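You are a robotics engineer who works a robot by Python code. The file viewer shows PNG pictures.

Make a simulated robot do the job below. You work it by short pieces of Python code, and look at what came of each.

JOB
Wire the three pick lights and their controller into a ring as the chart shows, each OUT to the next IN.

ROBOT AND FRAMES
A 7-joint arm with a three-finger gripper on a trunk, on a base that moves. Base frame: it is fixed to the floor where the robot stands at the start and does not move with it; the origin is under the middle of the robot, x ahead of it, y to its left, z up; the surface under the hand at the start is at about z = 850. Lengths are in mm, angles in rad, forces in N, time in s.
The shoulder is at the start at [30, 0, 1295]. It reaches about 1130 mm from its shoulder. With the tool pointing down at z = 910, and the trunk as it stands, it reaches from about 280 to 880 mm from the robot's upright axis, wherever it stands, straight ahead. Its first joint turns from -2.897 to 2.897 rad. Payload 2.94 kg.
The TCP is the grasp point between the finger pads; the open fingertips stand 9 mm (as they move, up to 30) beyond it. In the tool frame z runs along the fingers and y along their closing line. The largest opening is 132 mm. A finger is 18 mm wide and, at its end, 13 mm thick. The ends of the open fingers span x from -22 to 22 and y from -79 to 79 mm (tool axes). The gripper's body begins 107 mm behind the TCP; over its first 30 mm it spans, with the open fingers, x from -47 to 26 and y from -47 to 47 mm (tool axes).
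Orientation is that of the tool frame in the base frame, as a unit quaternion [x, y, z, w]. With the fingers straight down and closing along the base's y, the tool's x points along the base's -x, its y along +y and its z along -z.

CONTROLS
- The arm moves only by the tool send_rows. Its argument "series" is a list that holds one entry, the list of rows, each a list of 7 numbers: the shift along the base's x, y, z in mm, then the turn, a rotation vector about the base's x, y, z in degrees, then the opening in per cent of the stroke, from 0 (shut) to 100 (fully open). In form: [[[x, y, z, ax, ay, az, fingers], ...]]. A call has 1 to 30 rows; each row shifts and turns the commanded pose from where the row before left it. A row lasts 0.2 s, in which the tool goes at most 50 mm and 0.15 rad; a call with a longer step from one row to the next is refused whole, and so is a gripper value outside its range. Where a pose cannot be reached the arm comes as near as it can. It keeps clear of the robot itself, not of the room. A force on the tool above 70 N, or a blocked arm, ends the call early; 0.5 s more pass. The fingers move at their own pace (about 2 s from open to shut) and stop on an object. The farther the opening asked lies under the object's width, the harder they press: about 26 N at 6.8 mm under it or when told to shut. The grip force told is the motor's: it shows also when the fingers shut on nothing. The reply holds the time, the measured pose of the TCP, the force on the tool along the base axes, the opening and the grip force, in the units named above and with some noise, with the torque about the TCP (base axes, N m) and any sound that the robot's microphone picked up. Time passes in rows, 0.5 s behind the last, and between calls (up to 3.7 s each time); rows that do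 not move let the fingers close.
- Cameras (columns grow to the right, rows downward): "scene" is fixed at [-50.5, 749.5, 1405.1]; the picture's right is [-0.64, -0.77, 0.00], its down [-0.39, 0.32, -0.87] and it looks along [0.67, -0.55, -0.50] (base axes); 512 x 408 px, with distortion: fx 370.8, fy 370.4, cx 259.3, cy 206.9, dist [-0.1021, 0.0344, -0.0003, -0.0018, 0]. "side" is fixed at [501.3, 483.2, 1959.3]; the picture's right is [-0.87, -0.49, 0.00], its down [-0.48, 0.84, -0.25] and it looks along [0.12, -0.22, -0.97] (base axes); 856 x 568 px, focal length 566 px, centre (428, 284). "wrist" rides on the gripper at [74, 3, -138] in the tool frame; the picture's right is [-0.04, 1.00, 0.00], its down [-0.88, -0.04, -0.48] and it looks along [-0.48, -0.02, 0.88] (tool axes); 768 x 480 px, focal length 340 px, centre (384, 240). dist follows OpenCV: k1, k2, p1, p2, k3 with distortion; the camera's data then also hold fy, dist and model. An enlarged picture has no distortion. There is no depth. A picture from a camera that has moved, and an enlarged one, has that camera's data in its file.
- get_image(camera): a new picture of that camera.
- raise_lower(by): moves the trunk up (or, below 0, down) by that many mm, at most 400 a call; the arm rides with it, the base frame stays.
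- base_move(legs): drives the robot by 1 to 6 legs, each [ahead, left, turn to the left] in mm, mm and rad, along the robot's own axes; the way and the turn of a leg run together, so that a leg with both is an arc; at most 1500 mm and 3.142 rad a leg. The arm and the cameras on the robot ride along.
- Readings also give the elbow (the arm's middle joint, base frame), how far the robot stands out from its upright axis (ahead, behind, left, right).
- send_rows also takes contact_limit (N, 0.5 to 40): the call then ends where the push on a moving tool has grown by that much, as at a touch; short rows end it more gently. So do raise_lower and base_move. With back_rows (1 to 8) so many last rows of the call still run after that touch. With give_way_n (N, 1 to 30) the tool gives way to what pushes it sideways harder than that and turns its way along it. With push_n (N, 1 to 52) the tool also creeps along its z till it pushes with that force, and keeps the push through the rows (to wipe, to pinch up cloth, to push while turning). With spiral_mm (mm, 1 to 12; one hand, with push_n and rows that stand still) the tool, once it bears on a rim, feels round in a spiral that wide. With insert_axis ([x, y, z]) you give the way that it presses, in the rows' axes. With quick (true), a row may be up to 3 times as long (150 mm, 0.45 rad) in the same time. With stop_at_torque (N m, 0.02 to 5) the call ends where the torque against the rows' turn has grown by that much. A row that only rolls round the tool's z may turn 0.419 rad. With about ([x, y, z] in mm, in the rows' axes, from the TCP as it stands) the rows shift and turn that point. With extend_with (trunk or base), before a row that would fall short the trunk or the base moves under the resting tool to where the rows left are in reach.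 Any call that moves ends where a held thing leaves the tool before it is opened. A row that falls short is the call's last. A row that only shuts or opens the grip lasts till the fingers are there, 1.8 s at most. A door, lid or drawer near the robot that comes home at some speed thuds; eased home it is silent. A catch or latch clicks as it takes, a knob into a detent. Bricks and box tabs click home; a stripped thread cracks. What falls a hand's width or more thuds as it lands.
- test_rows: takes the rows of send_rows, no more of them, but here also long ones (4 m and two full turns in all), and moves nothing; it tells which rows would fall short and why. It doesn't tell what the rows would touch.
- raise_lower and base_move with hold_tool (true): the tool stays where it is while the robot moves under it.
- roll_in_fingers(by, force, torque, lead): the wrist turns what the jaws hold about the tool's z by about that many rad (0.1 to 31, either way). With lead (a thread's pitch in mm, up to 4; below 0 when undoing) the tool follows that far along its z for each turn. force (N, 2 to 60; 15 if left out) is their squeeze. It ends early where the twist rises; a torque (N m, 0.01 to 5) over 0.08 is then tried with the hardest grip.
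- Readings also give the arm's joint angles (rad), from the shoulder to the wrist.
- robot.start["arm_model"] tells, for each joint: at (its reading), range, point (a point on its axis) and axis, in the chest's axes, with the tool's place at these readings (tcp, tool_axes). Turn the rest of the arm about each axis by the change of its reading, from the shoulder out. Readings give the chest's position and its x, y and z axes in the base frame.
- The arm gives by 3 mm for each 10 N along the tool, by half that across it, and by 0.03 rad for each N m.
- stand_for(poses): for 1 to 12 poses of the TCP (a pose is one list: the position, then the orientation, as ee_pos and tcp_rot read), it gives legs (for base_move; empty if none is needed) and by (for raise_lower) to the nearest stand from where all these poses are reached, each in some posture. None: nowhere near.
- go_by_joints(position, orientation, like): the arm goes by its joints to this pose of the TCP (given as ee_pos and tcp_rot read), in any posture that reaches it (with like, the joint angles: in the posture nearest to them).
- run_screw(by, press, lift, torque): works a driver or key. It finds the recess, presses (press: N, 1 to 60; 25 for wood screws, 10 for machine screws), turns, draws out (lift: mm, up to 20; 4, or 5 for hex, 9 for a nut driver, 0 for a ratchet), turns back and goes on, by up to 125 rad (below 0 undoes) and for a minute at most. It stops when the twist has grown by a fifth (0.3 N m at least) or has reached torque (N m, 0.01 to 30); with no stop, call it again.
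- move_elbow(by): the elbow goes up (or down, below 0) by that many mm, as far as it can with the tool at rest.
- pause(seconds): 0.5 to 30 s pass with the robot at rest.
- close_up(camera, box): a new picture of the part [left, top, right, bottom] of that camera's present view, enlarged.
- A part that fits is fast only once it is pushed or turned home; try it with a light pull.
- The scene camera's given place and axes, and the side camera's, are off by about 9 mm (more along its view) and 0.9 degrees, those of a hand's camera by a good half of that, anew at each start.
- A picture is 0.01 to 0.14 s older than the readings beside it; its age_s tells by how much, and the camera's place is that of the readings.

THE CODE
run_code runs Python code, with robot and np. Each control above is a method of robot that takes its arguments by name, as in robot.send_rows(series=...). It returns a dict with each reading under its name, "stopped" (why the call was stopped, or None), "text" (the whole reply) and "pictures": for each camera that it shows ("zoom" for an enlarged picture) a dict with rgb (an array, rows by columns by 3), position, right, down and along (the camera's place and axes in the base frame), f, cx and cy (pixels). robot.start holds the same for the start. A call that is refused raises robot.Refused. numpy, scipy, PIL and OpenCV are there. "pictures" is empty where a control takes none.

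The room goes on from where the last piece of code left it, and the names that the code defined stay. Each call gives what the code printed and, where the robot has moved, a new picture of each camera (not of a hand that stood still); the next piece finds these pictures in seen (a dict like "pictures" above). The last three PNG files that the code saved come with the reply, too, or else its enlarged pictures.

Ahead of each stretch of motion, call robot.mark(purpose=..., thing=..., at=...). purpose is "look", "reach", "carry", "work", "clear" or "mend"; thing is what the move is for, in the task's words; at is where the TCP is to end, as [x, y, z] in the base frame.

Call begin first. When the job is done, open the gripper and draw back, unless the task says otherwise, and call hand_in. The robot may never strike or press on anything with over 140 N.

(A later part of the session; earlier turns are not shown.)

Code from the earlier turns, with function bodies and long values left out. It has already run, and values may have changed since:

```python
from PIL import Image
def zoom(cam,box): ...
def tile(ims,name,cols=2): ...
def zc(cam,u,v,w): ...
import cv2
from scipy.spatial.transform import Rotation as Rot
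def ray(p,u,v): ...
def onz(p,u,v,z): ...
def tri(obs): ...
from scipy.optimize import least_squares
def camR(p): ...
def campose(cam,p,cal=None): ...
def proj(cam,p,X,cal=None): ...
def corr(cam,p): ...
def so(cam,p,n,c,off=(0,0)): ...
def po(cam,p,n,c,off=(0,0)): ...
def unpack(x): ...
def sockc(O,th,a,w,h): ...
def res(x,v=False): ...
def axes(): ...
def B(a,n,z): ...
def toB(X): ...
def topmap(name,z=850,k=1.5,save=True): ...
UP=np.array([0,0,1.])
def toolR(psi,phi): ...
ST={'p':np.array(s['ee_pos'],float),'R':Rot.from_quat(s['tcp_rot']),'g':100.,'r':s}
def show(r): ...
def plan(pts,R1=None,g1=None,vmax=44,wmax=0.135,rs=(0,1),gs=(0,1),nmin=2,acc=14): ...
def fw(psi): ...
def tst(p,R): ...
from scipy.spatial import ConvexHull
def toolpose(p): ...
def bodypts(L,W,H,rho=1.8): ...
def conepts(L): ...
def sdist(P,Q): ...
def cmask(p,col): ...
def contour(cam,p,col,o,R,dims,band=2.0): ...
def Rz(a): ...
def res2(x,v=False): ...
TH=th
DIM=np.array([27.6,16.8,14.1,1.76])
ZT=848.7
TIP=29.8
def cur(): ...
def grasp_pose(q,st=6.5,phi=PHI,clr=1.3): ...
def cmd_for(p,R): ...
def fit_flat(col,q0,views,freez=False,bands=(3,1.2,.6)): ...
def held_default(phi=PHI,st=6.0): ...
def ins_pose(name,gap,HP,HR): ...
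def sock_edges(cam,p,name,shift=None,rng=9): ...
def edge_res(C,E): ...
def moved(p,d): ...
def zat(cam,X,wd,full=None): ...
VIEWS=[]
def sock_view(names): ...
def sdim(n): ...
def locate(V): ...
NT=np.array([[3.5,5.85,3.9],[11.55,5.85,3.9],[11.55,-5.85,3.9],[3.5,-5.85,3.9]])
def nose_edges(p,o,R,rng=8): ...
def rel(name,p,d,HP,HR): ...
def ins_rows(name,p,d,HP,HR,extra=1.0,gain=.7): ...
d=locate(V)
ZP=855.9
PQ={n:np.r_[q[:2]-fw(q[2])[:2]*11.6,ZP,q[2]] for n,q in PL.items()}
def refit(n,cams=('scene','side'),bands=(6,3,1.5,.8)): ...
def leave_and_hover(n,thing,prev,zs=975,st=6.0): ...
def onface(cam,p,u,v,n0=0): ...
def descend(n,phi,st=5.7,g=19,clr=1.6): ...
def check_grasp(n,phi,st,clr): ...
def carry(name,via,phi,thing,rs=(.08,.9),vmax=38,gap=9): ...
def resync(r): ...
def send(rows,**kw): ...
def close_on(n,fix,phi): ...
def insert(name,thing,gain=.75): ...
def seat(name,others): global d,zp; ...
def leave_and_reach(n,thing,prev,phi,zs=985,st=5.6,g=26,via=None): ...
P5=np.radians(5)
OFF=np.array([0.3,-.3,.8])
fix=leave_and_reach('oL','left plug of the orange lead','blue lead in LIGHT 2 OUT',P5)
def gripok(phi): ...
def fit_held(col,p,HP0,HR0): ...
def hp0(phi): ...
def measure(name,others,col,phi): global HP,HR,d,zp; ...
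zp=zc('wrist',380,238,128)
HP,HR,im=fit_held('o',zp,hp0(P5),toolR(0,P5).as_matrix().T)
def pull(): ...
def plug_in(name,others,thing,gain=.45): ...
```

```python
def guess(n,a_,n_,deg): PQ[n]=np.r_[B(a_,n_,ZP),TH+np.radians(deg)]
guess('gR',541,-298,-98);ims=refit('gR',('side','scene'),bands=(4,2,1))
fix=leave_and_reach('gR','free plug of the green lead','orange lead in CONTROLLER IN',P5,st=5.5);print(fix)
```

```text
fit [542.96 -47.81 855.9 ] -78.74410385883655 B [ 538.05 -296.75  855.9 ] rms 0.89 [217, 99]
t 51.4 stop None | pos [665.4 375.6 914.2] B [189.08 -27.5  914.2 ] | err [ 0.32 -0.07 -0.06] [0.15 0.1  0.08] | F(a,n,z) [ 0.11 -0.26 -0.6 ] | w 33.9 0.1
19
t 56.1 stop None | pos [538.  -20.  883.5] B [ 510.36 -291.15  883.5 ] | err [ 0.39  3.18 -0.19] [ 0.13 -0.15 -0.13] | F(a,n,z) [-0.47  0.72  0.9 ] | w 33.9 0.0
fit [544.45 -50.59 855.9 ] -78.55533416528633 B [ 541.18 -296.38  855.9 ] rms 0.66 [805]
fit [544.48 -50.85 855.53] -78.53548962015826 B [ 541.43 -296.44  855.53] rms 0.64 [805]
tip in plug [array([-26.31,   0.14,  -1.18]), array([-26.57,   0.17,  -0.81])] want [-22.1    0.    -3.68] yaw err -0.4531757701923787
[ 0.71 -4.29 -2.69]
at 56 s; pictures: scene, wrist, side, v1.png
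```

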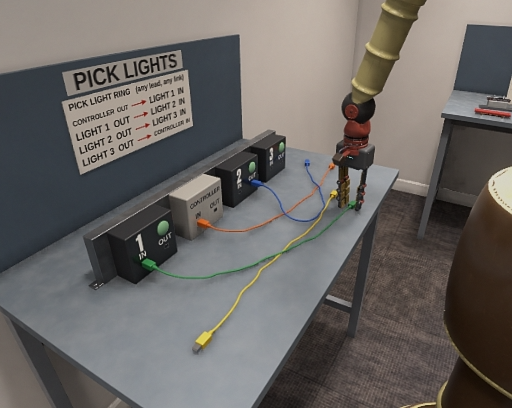

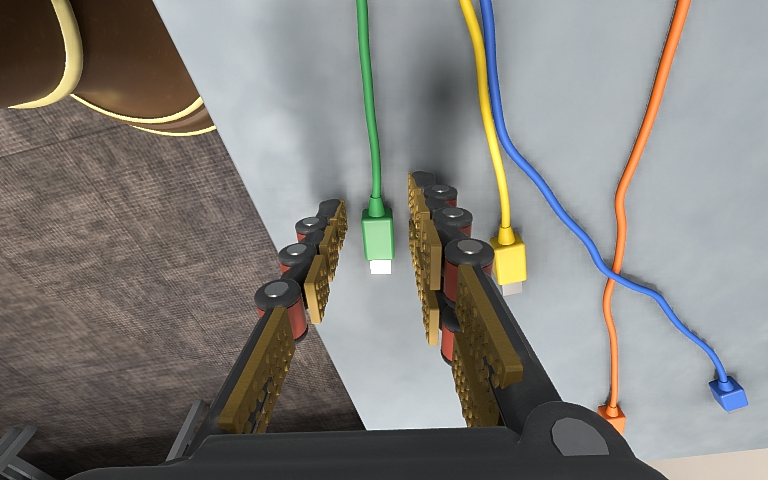

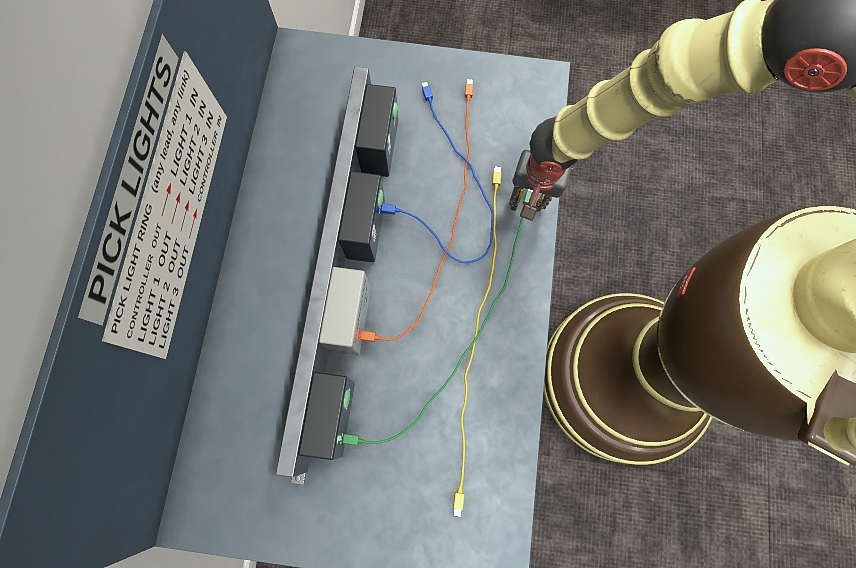

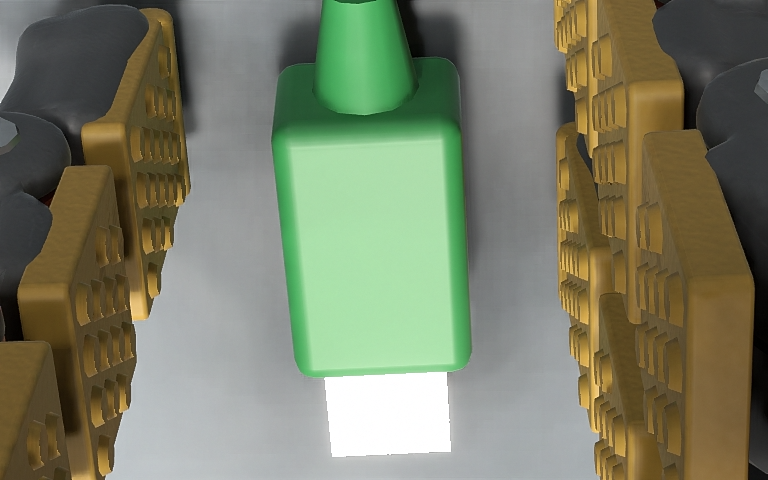

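```python
def close_on(n,fix,phi):
    r=send([[*map(float,fix),0,0,0,ST['g']],[0,0,0,0,0,0,0],[0,0,0,0,0,0,0]])
    Rt=toolR(0,phi).as_matrix();zp=zc('wrist',380,238,128);HP1,HR1,im=fit_held(n[0],zp,hp0(phi),Rt.T);Image.fromarray(im).save('v1.png')
    print('plug front from tip',Rt@(HP1-[-.15,.2,TIP]));return HP1,HR1
HP,HR=close_on('gR',fix+UP*.3,P5)
if gripok(P5):
    r=carry('CO',[(508,-286,940),(470,-175,958),(320,-95,950),(260,-72,921)],P5,'green lead to CONTROLLER OUT',rs=(.08,.8),vmax=34,gap=10)
    if not r['stopped']: measure('CO',['2I','1O'],'g',P5)
```

```text
t 57.4 stop None | pos [537.2 -26.7 882.2] B [ 516.29 -294.35  882.2 ] | err [-1.12  0.77  0.9 ] [ 0.12  0.01 -0.13] | F(a,n,z) [-1.1   0.22 -0.6 ] | w 17.1 26.2
held dev [-1.56 -0.14  0.05] [-0.09  0.11  0.13] rms 0.53 0.43 89 30
plug front from tip [20.54 -0.14  3.93]
at 57 s; pictures: scene, wrist, side, v1.png
```

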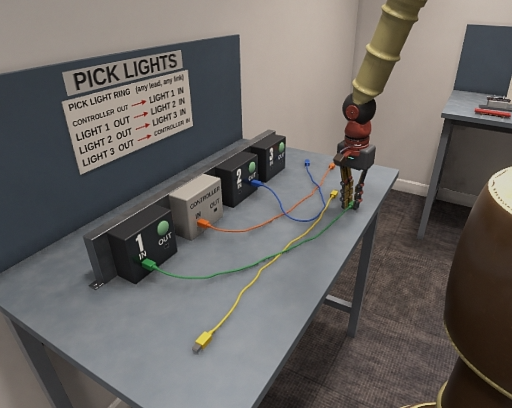

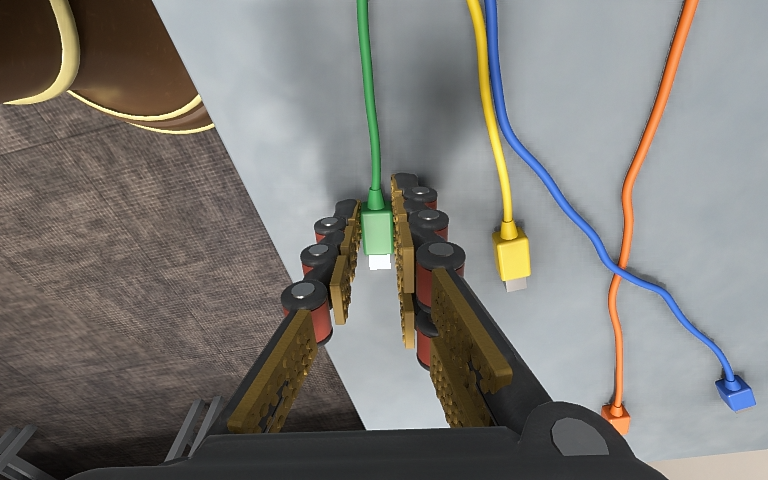

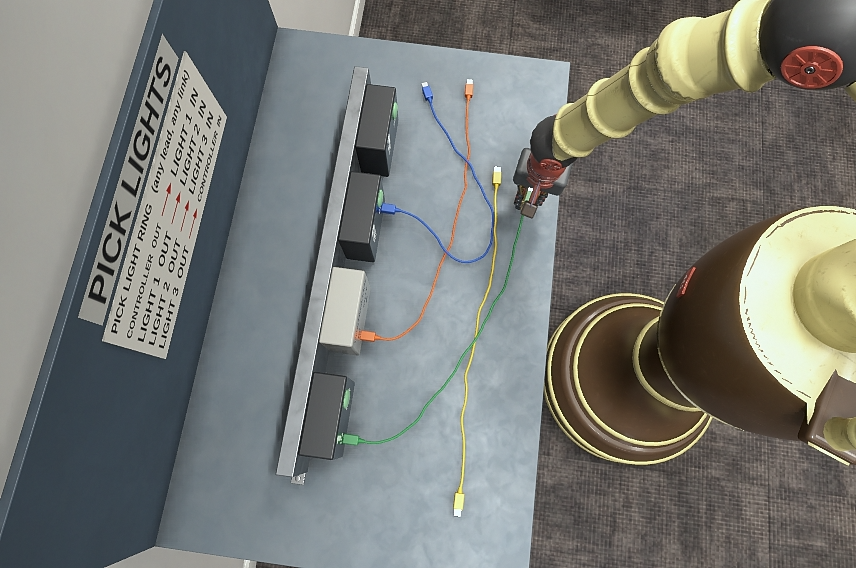

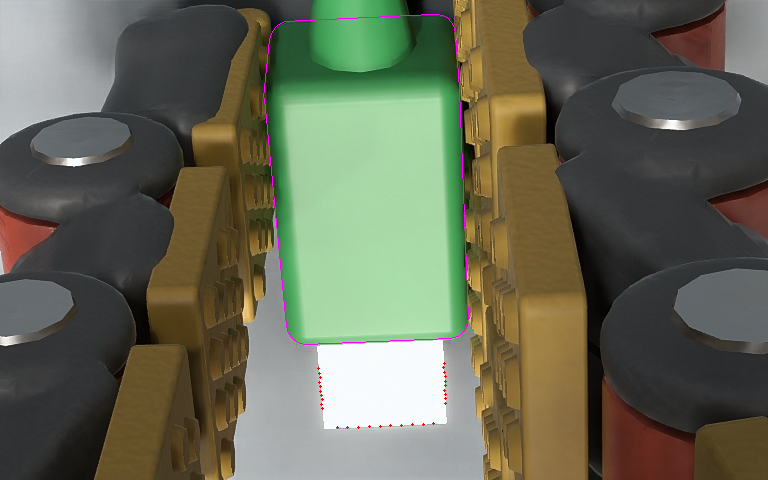

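```python
f_=fw(PQ['gR'][3]);robot.mark(purpose='mend',thing='free plug of the green lead',at=(ST['p']-f_*1.8).tolist())
r=send([[0,0,0,0,0,0,18],[*map(float,-f_*1.8),0,0,0,18],[0,0,0,0,0,0,18],[0,0,0,0,0,0,0],[0,0,0,0,0,0,0]])
zp=zc('wrist',380,238,128);HP,HR,im=fit_held('g',zp,hp0(P5),toolR(0,P5).as_matrix().T);print(toolR(0,P5).as_matrix()@(HP-[-.15,.2,TIP]));Image.fromarray(im).save('v1.png')
if gripok(P5):
    r=carry('CO',[(508,-286,940),(470,-175,958),(320,-95,950),(260,-72,921)],P5,'green lead to CONTROLLER OUT',rs=(.08,.8),vmax=34,gap=10)
    if not r['stopped']: measure('CO',['2I','1O'],'g',P5)
```

```text
t 59.9 stop None | pos [537.6 -23.3 881.8] B [ 513.28 -292.73  881.8 ] | err [-0.37  2.41  0.5 ] [-0.13  0.07 -0.14] | F(a,n,z) [0.58 0.1  0.2 ] | w 17.3 25.7
held dev [-0.01 -0.14  0.23] [-0.03  0.32 -0.11] rms 0.49 0.43 89 30
[22.09 -0.14  4.11]
19
t 64.2 stop None | pos [671.2 304.7 912.8] B [257.16 -48.12 912.8 ] | err [-0.58  2.25 -0.44] [-0.01 -0.02 -0.07] | F(a,n,z) [-0.15 -0.37 -1.3 ] | w 17.3 25.4
CO 36 [ 7. 20.]
2I 36 [ 3. 22.]
1O 36 [ 0. 22.]
pose fix [-1.48 -1.3  -1.13] [0.01 0.08 0.07] rms 0.43
held dev [ 0.26 -0.24 -0.05] [ 0.13  0.53 -0.32] rms 0.36 0.49 89 11
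nose tip rel. socket (a,n,z) [ -1.33 -10.13  -0.9 ] roll,pitch,yaw [ 0.01  0.56 -0.53]
at 64 s; pictures: scene, wrist, side, v1.png
```

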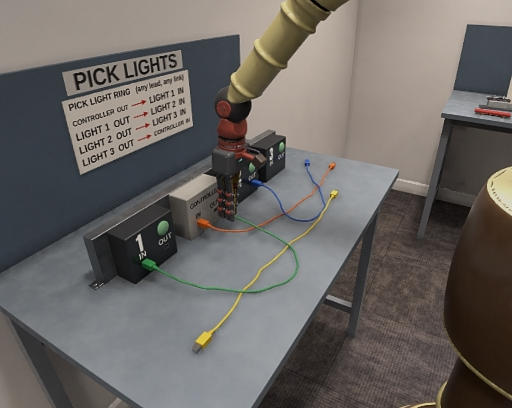

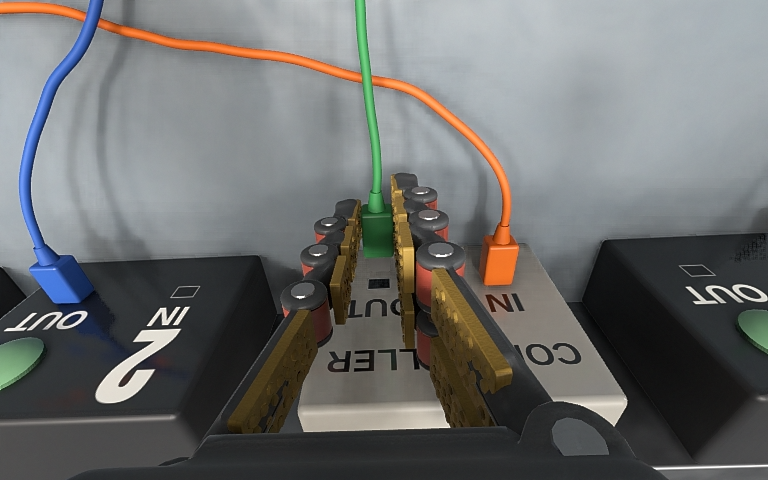

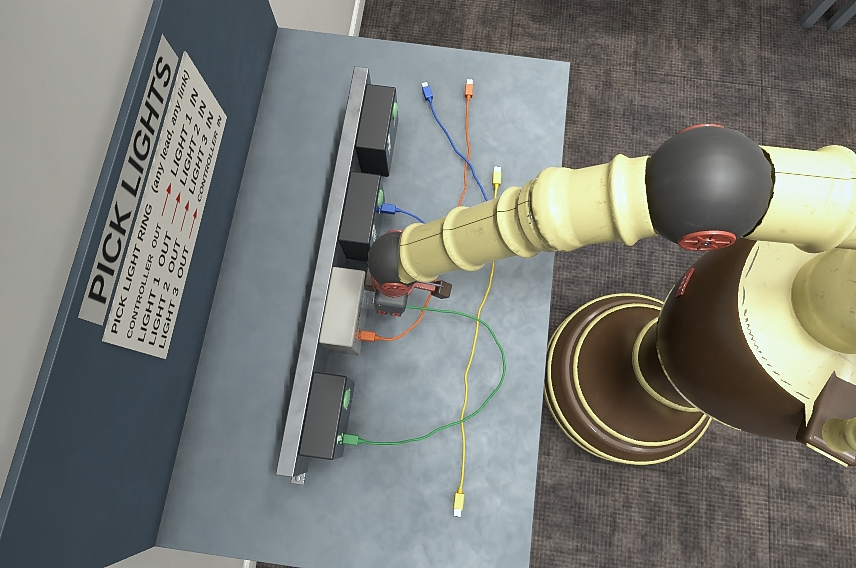

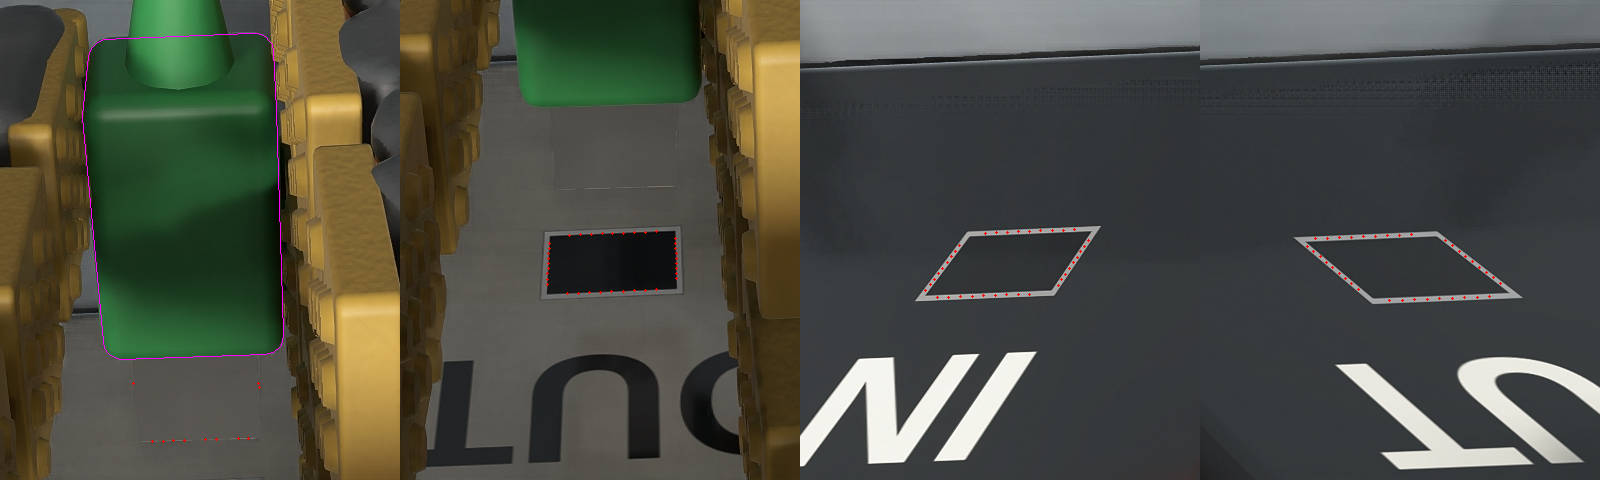

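```python
measure('CO',['2I','1O'],'g',P5)
r=plug_in('CO',['2I','1O'],'green lead into CONTROLLER OUT')
M=topmap('map.png',k=1.2)
```

```text
CO 36 [ 7. 20.]
2I 36 [ 3. 22.]
1O 36 [ 0. 22.]
pose fix [-1.47 -1.3  -1.13] [0.01 0.08 0.07] rms 0.43
held dev [ 0.26 -0.21 -0.05] [ 0.13  0.55 -0.37] rms 0.36 0.49 89 11
nose tip rel. socket (a,n,z) [ -1.34 -10.13  -0.91] roll,pitch,yaw [ 0.01  0.58 -0.58]
nose tip rel. socket (a,n,z) [ -1.34 -10.13  -0.91] roll,pitch,yaw [ 0.01  0.58 -0.58]
t 65.5 stop None | pos [686.  307.6 914.3] B [259.89 -33.29 914.3 ] | err [-1.17  0.54  0.68] [0.07 0.37 0.26] | F(a,n,z) [-1.21 -3.07 -0.3 ] | w 17.3 25.8
t 66.8 stop None | pos [695.3 311.6 914.7] B [259.58 -23.17 914.7 ] | err [-5.36 -0.78  1.08] [-0.32  0.65  0.02] | F(a,n,z) [ -0.01 -16.66   5.9 ] | w 17.3 25.8
heard: snap
2I 35 [-7. 18.]
1O 35 [-21.  13.]
pose fix [-1.83  0.17 -0.17] [ 0.06  0.03 -0.04] rms 0.1
nose tip rel. socket (a,n,z) [-0.08 13.89 -0.94] roll,pitch,yaw [-0.06  1.13 -0.17]
t 67.6 stop None | pos [693.3 311.1 913.4] B [259.32 -25.21 913.4 ] | err [ 1.53  2.23 -0.22] [ 0.19 -0.19  0.14] | F(a,n,z) [ 0.76  4.11 -0.9 ] | w 17.3 25.0
2I 35 [ 3. 13.]
1O 35 [-11.  14.]
pose fix [-1.34 -0.59 -0.06] [-0.05  0.03  0.03] rms 0.13
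nose tip rel. socket (a,n,z) [-0.16 13.8  -0.77] roll,pitch,yaw [ 0.01  0.11 -0.08]
at 68 s; pictures: scene, wrist, side, v1.png, map.png
```

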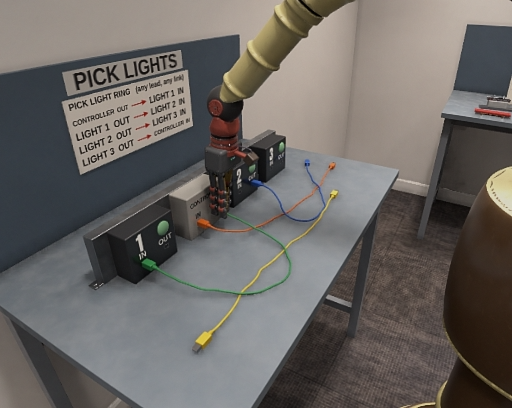

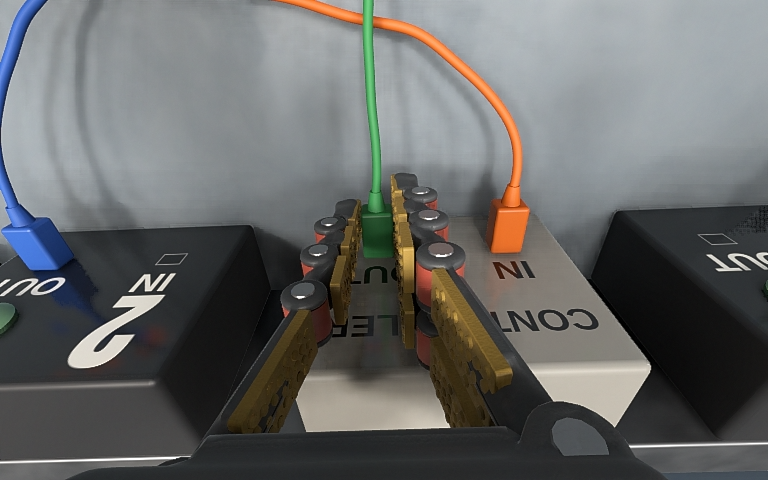

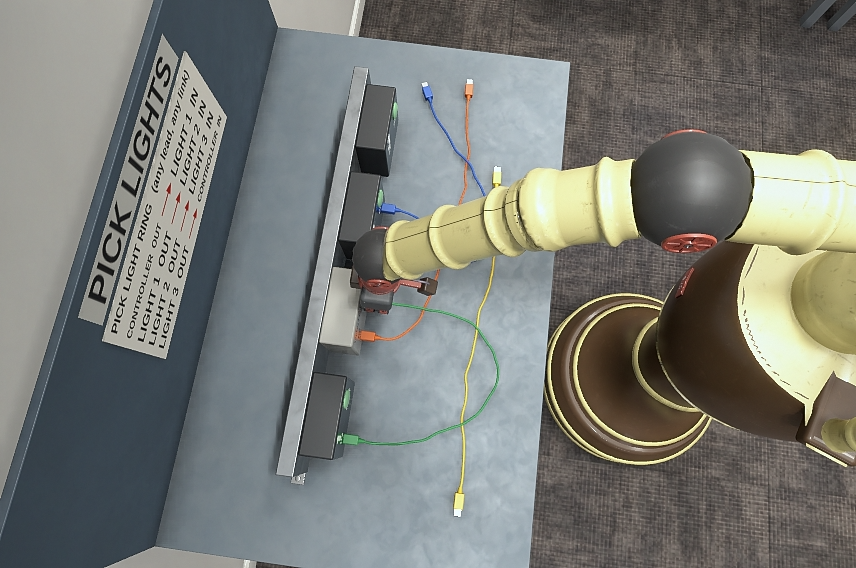

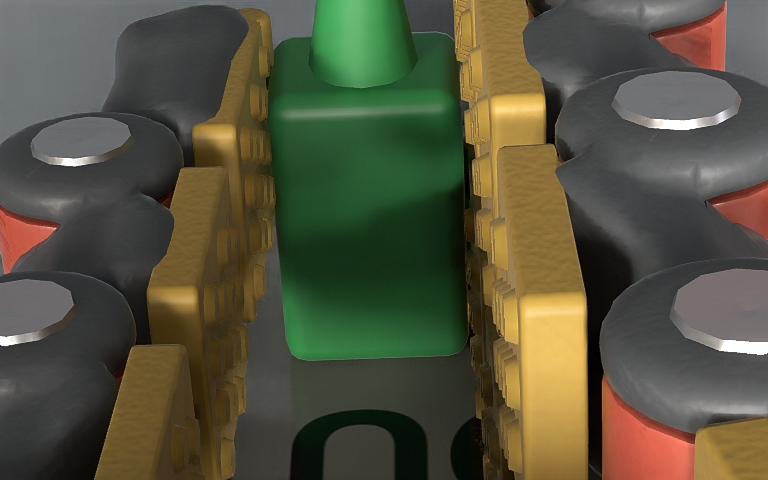

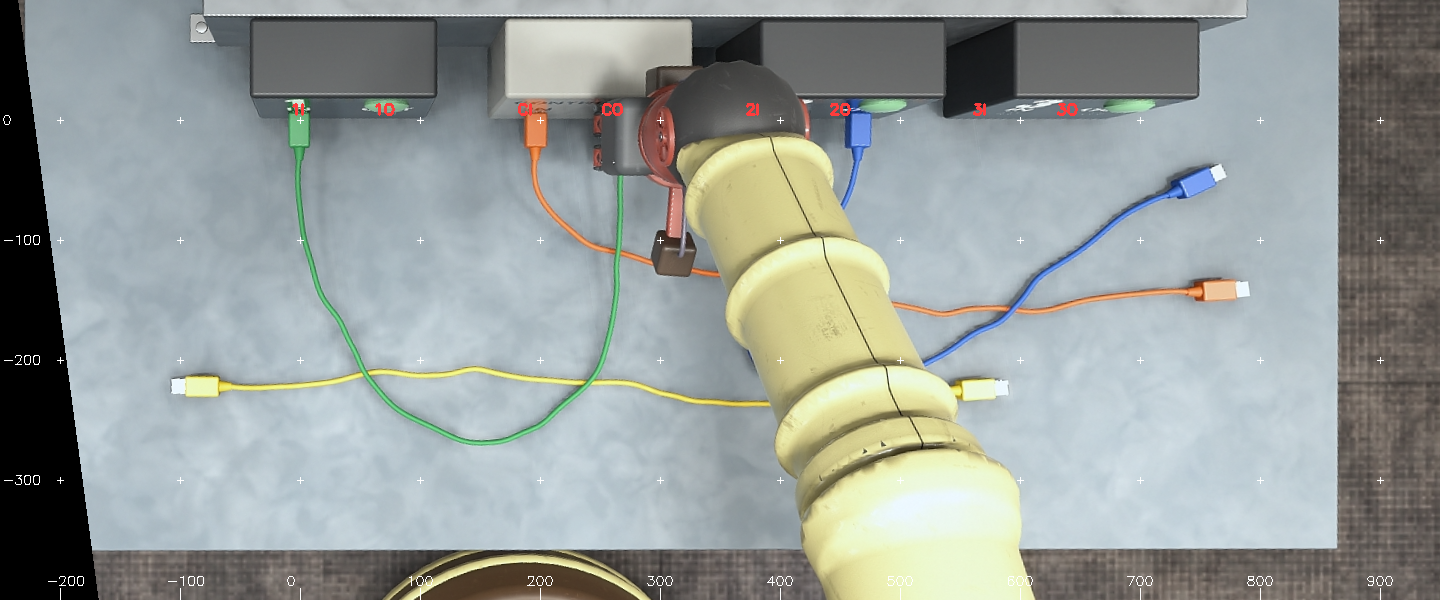

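```python
def footprint(n,opening,cam='side'):
    q=PQ[n];p=zat(cam,q[:3]-fw(q[3])*20,142);im=p['rgb'].copy();R=Rz(q[3])
    for x0,x1,sg in((-44,-26,1),(-18,0,1),(-31,-13,-1)):
        X=np.array([[x0,sg*opening/2,-4],[x1,sg*opening/2,-4],[x1,sg*(opening/2+13),-4],[x0,sg*(opening/2+13),-4]])
        cv2.polylines(im,[np.round(proj(cam,p,q[:3]+X@R.T)).astype(np.int32)],True,(255,0,0),1)
    return im
ims=refit('yR',('side',),bands=(4,2,1));Image.fromarray(footprint('yR',28)).save('v1.png')
```

```text
fit [624.41 -53.04 855.9 ] -65.01149670128156 B [ 572.79 -222.89  855.9 ] rms 0.84 [250]
at 68 s; pictures: v1.png
```

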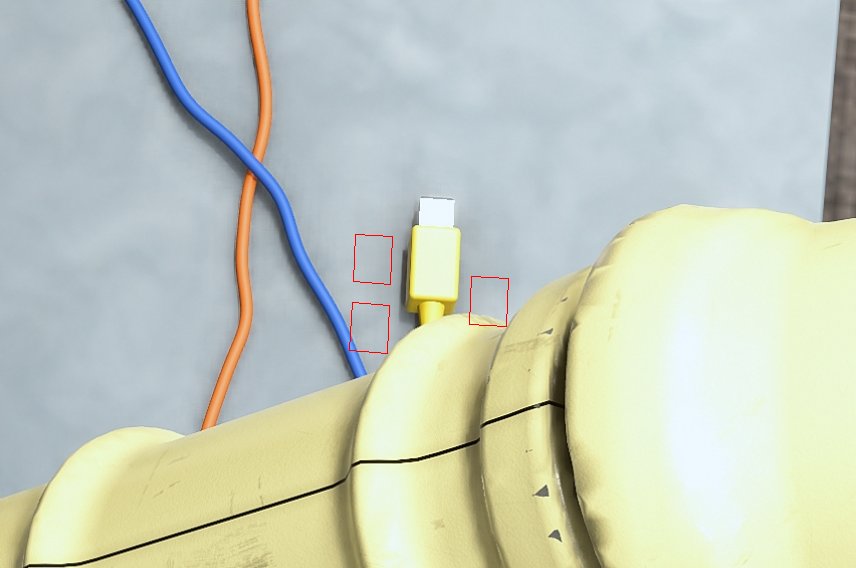

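```python
def check_grasp(n,phi,st,clr):
    global YE
    zp=zc('wrist',380,238,128);ot,Rt=toolpose(zp);out=[]
    for fz in(False,True):
        q=fit_flat(n[0],PQ[n],[('wrist',zp)],fz,bands=(4,2,1,.6));t=Rz(q[3]).T@(ot+Rt@[-.15,.2,TIP]-q[:3]);out.append(t)
    YE=np.degrees(np.arctan2(-Rt[0,1],Rt[1,1])-q[3])
    t=np.mean(out,0);want=np.array([st-DIM[0],0,ZT+22*np.sin(phi)+clr-ZP]);print('tip in plug',out,'want',want,'yaw err',YE)
    im=zp['rgb'].copy();P=proj('wrist',zp,q[:3]+bodypts(*DIM)@Rz(q[3]).T);cv2.polylines(im,[np.round(P[ConvexHull(P).vertices]).astype(np.int32)],True,(255,0,255),1)
    Image.fromarray(im).save('v1.png');return Rz(q[3])@(want-t)
def leave_and_reach(n,thing,prev,phi,zs=985,st=5.4,g=26,via=None,clr=4.2):
    pg,Rg=grasp_pose(PQ[n],st=st,phi=phi,clr=clr);hv=pg-OFF;A,N=axes()
    robot.mark(purpose='clear',thing=prev,at=ST['p'].tolist())
    send([[0,0,0,0,0,0,g]])
    robot.mark(purpose='reach',thing=thing,at=pg.tolist())
    p1=ST['p']-N*22;p1[2]=zs;p2=hv.copy();p2[2]=zs-25
    rows=plan([p1]+(via or [])+[p2,hv+UP*22,hv],Rg,g,rs=(.1,.86))+[[0,0,0,0,0,0,g]];print(len(rows));r=send(rows)
    return check_grasp(n,phi,st,1.9)
def close_on(n,fix,phi,g=None):
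    r=send([[*map(float,fix),0,0,float(-YE),g or ST['g']],[0,0,0,0,0,0,0],[0,0,0,0,0,0,0]])
    Rt=toolR(0,phi).as_matrix();zp=zc('wrist',380,238,128);HP1,HR1,im=fit_held(n[0],zp,hp0(phi),Rt.T);Image.fromarray(im).save('v1.png')
    print('plug front from tip',Rt@(HP1-[-.15,.2,TIP]));return HP1,HR1
A,N=axes();PQ['yR'][:3]+=A*1.2;OFF=np.array([-.3,.9,.3])
fix=leave_and_reach('yR','right plug of the yellow lead','green lead in CONTROLLER OUT',P5,g=21,clr=6);print(fix)
```

```text
t 69.5 stop None | pos [693.3 310.4 915.1] B [259.97 -25.47 915.1 ] | err [1.53 1.53 1.48] [-0.08 -0.01  0.02] | F(a,n,z) [0.83 0.21 0.2 ] | w 26.9 0.0
18
t 73.3 stop None | pos [613.6 -33.1 886. ] B [ 550.28 -225.63  886.  ] | err [-0.83 -0.57  0.01] [0.09 0.05 0.02] | F(a,n,z) [ 0.93  0.17 -0.4 ] | w 26.9 0.0
fit [625.57 -57.1  855.9 ] -64.97455602661466 B [ 576.99 -223.3   855.9 ] rms 0.62 [798]
fit [625.2  -56.14 857.42] -64.97576905004556 B [ 575.97 -223.29  857.42] rms 0.63 [797]
tip in plug [array([-22.35,  -0.67,   2.22]), array([-21.33,  -0.74,   0.69])] want [-22.2    0.    -3.38] yaw err -0.307563692820558
[ 0.49  0.62 -4.84]
at 73 s; pictures: scene, wrist, side, v1.png
```

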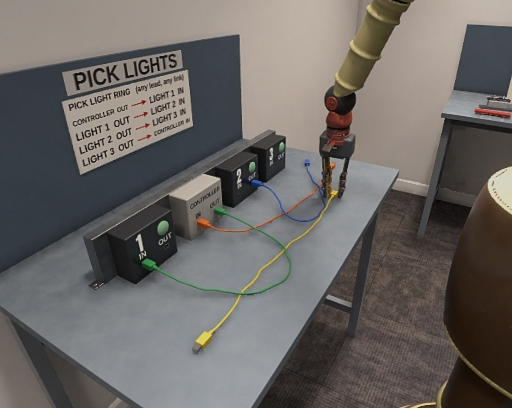

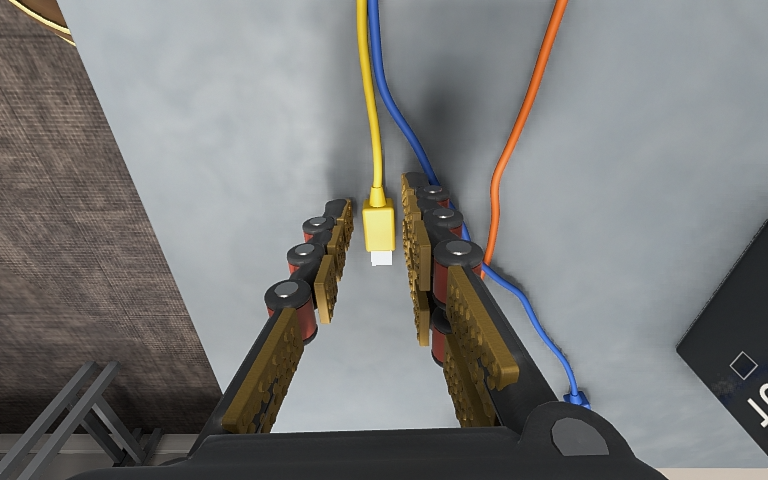

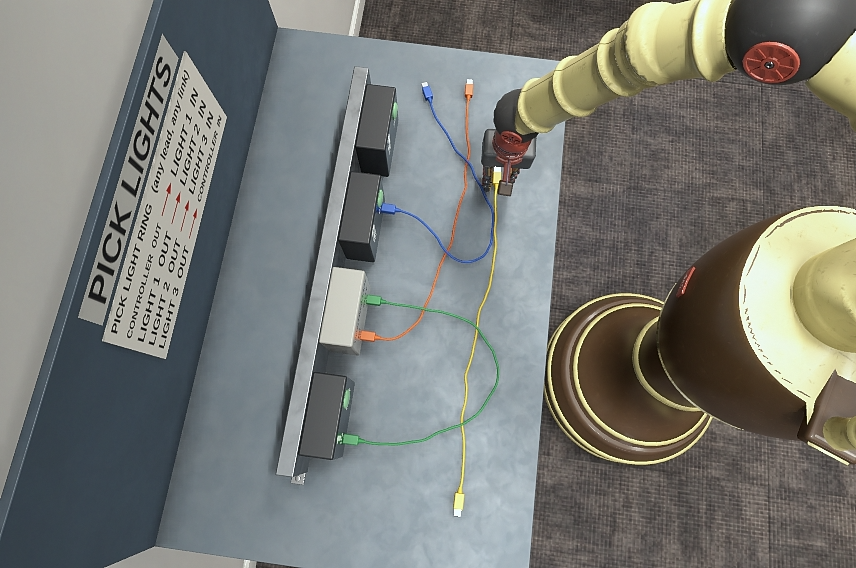

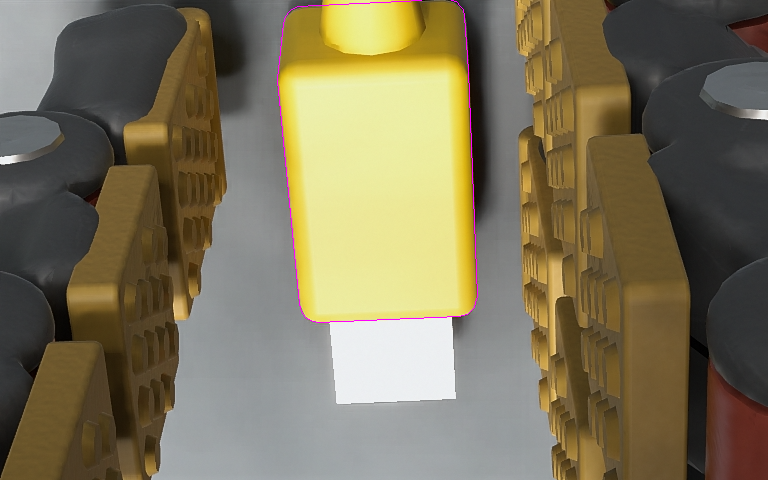

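```python
fix[2]=-4.1
HP,HR=close_on('yR',fix,P5,g=17)
if gripok(P5):
    r=carry('2I',[(542,-227,935),(480,-170,955),(395,-100,945),(380,-70,920)],P5,'yellow lead to LIGHT 2 IN',rs=(.1,.88),vmax=34,gap=10)
    if not r['stopped']: measure('2I',['3I','1O'],'y',P5)
```

```text
t 74.6 stop None | pos [614.  -31.4 883.5] B [ 548.84 -224.63  883.5 ] | err [-0.92  0.51  1.61] [0.14 0.16 0.06] | F(a,n,z) [-0.7  -0.15 -0.1 ] | w 17.0 25.7
held dev [-0.43 -0.03 -0.31] [ 0.01  1.03 -0.14] rms 0.6 0.35 89 30
plug front from tip [21.67 -0.03  3.57]
16
t 78.2 stop None | pos [715.1 191.4 916.2] B [378.67 -48.84 916.2 ] | err [-1.62  1.46  1.92] [ 0.11 -0.11  0.18] | F(a,n,z) [-0.34  0.24  1.3 ] | w 17.0 26.0
2I 36 [-7. 11.]
3I 35 [-15.  15.]
pose fix [-0.92  0.22 -0.99] [0.02 0.06 0.03] rms 0.06
held dev [-0.31 -0.2  -0.35] [ 0.    1.37 -0.34] rms 0.44 0.28 89 30
nose tip rel. socket (a,n,z) [ -0.58 -10.83   0.61] roll,pitch,yaw [-0.11  1.36 -0.41]
at 78 s; pictures: scene, wrist, side, v1.png
```

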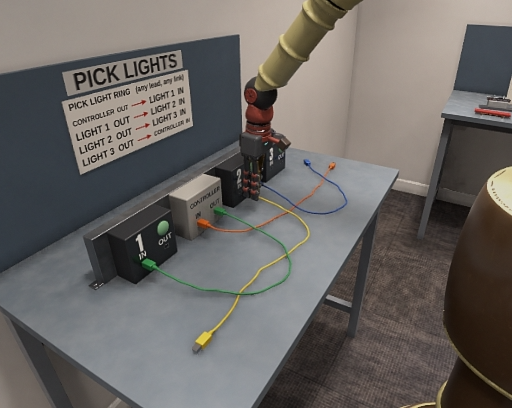

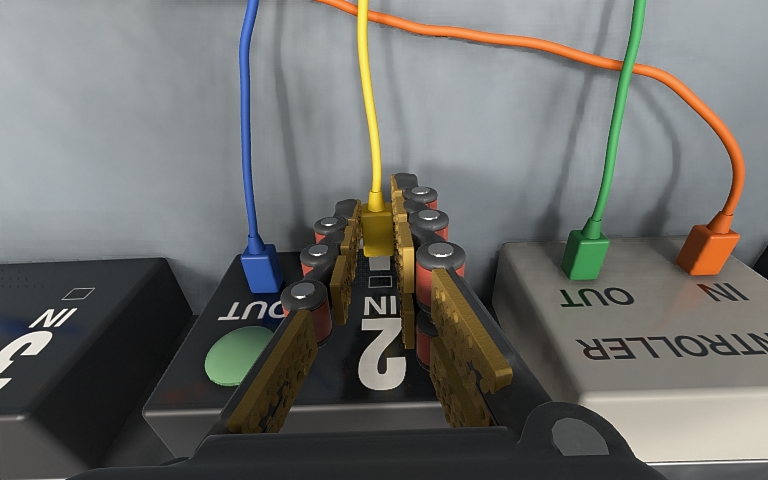

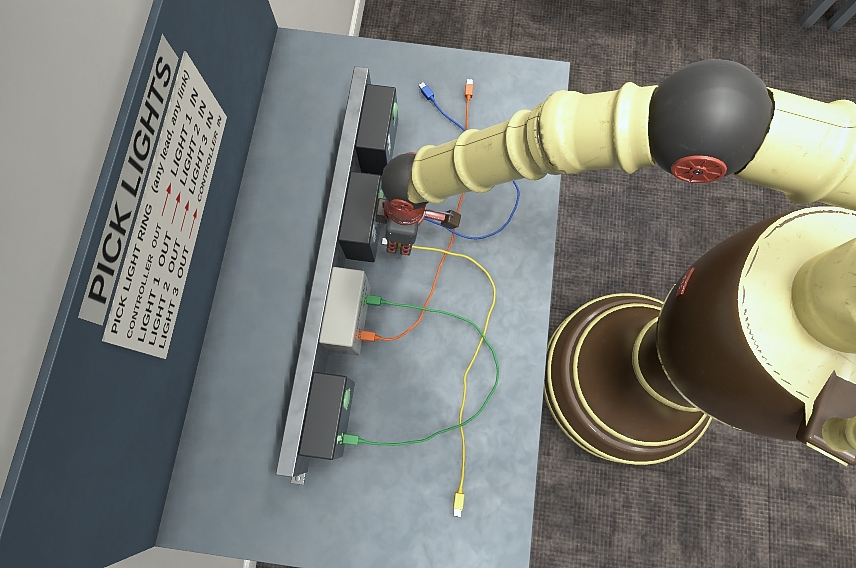

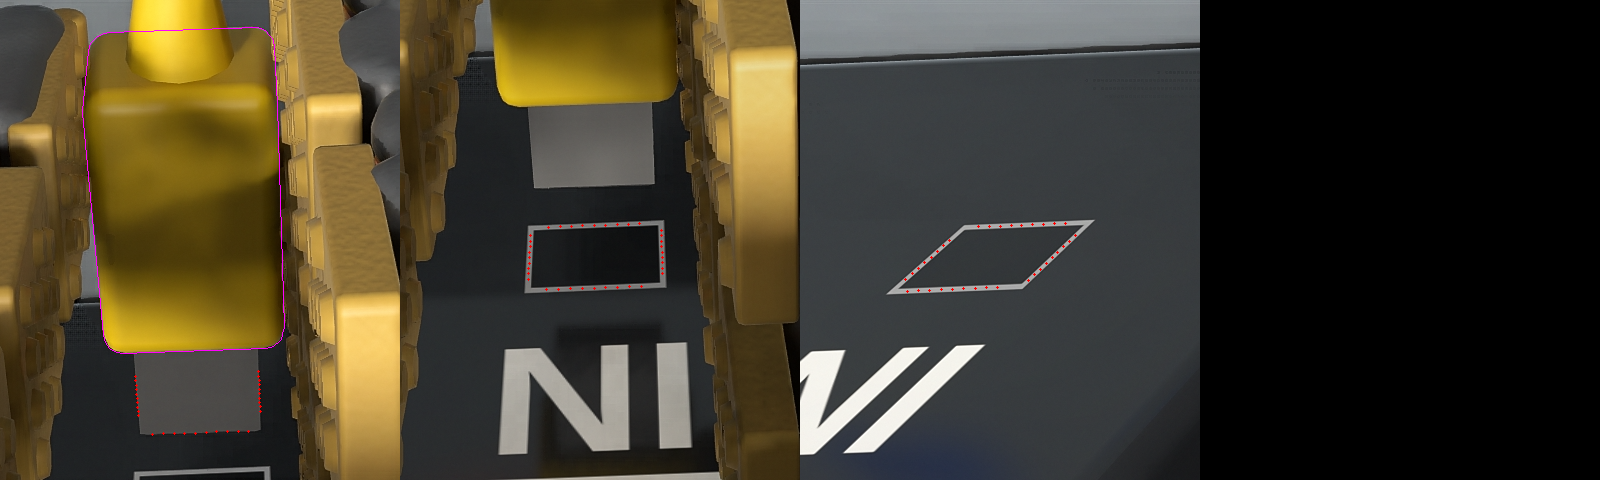

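```python
r=plug_in('2I',['3I'],'yellow lead into LIGHT 2 IN')
M=topmap('map.png',k=1.2)
```

```text
nose tip rel. socket (a,n,z) [ -0.58 -10.83   0.61] roll,pitch,yaw [-0.11  1.36 -0.41]
t 79.6 stop None | pos [730.  195.7 915.3] B [380.13 -33.41 915.3 ] | err [-2.32  0.22  2.38] [ 0.09  0.37 -0.11] | F(a,n,z) [-0.66 -4.68  2.9 ] | w 17.0 25.8
t 80.9 stop None | pos [737.8 198.  914.5] B [380.86 -25.31 914.5 ] | err [-8.01 -2.8   1.58] [-0.27  1.   -0.  ] | F(a,n,z) [ -1.71 -18.24   7.4 ] | w 17.0 25.6
heard: snap
3I 35 [1. 5.]
pose fix [-0.25 -0.19  0.  ] [-0.01  0.02 -0.07] rms 0.04
nose tip rel. socket (a,n,z) [ 0.59 12.96 -0.74] roll,pitch,yaw [ 0.14  1.72 -0.3 ]
t 81.6 stop None | pos [737.7 199.1 913.9] B [379.8 -25.  913.9] | err [1.42 2.06 0.98] [ 0.07 -0.11 -0.12] | F(a,n,z) [-1.1   1.29  3.  ] | w 17.0 26.2
3I 35 [-16.  22.]
pose fix [-0.97  0.14 -1.74] [ 0.1   0.11 -0.09] rms 0.09
nose tip rel. socket (a,n,z) [ 0.75 13.03 -0.57] roll,pitch,yaw [ 0.12  0.73 -0.32]
at 82 s; pictures: scene, wrist, side, v1.png, map.png
```

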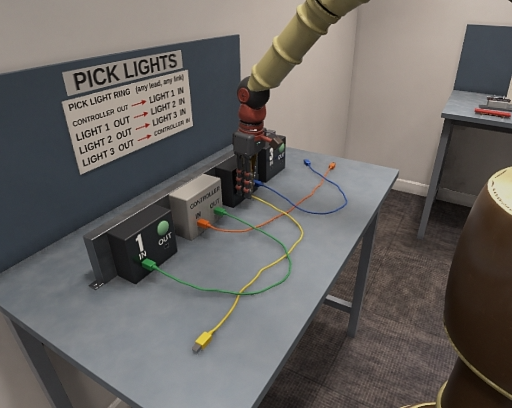

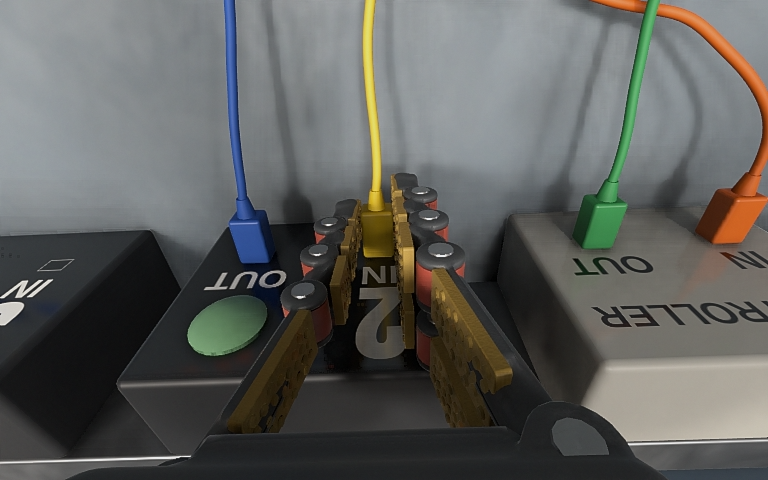

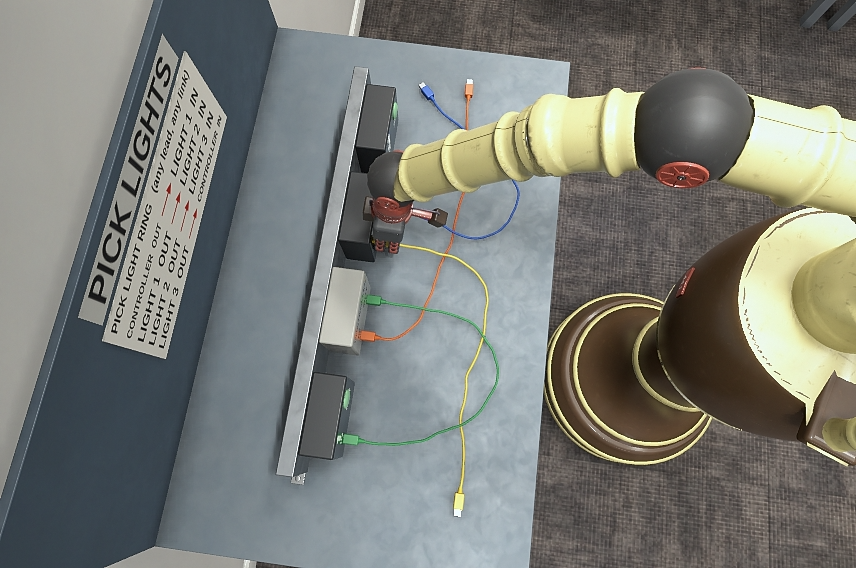

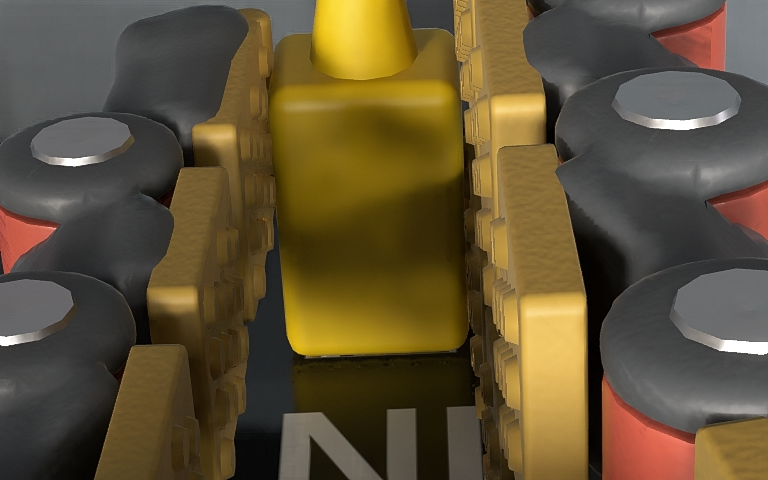

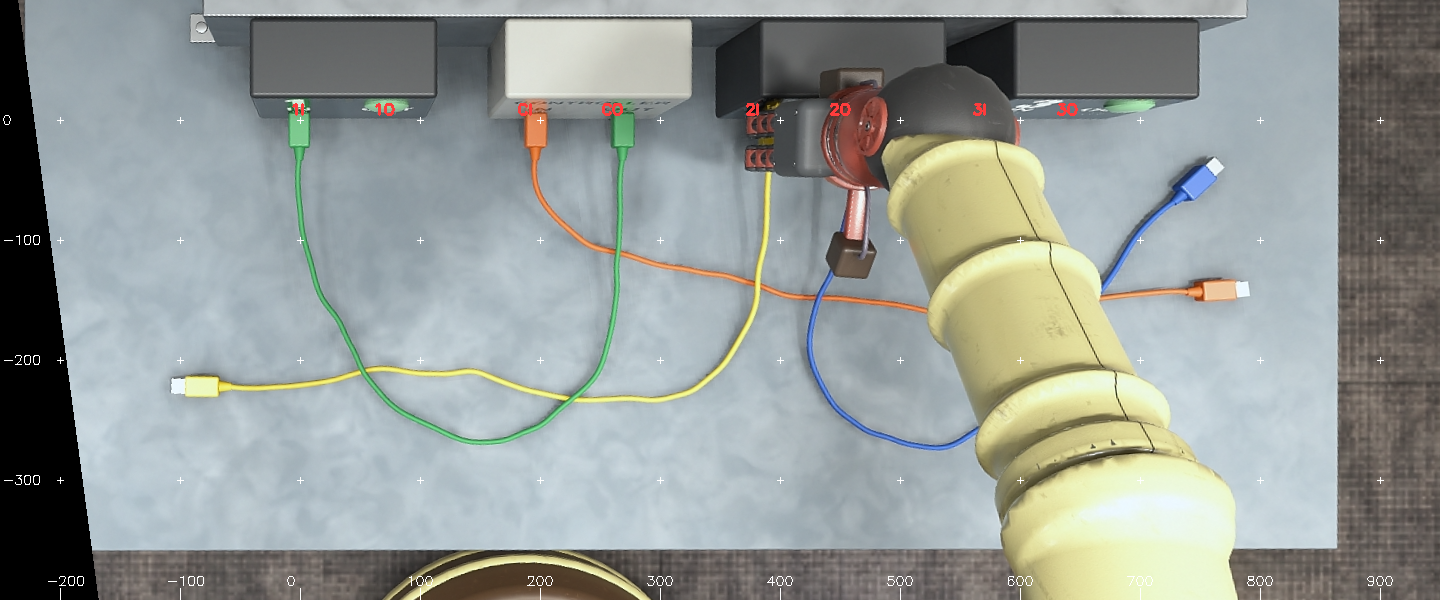

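```python
r=send([[*map(float,-N*1.8+UP*.6),0,0,0,0],[0,0,0,0,0,0,0]]);seat('2I',['3I'])
```

```text
t 82.1 stop None | pos [737.5 199.  913.9] B [379.82 -25.22 913.9 ] | err [2.89 2.62 0.38] [ 0.19 -0.2   0.11] | F(a,n,z) [-1.43  8.09 -3.2 ] | w 17.0 25.7
3I 35 [-12.  11.]
pose fix [-0.44  0.24 -0.58] [ 0.06  0.09 -0.05] rms 0.11
nose tip rel. socket (a,n,z) [ 1.04 13.19 -0.82] roll,pitch,yaw [ 0.1   0.46 -0.25]
at 82 s; pictures: scene, wrist, side, v1.png
```

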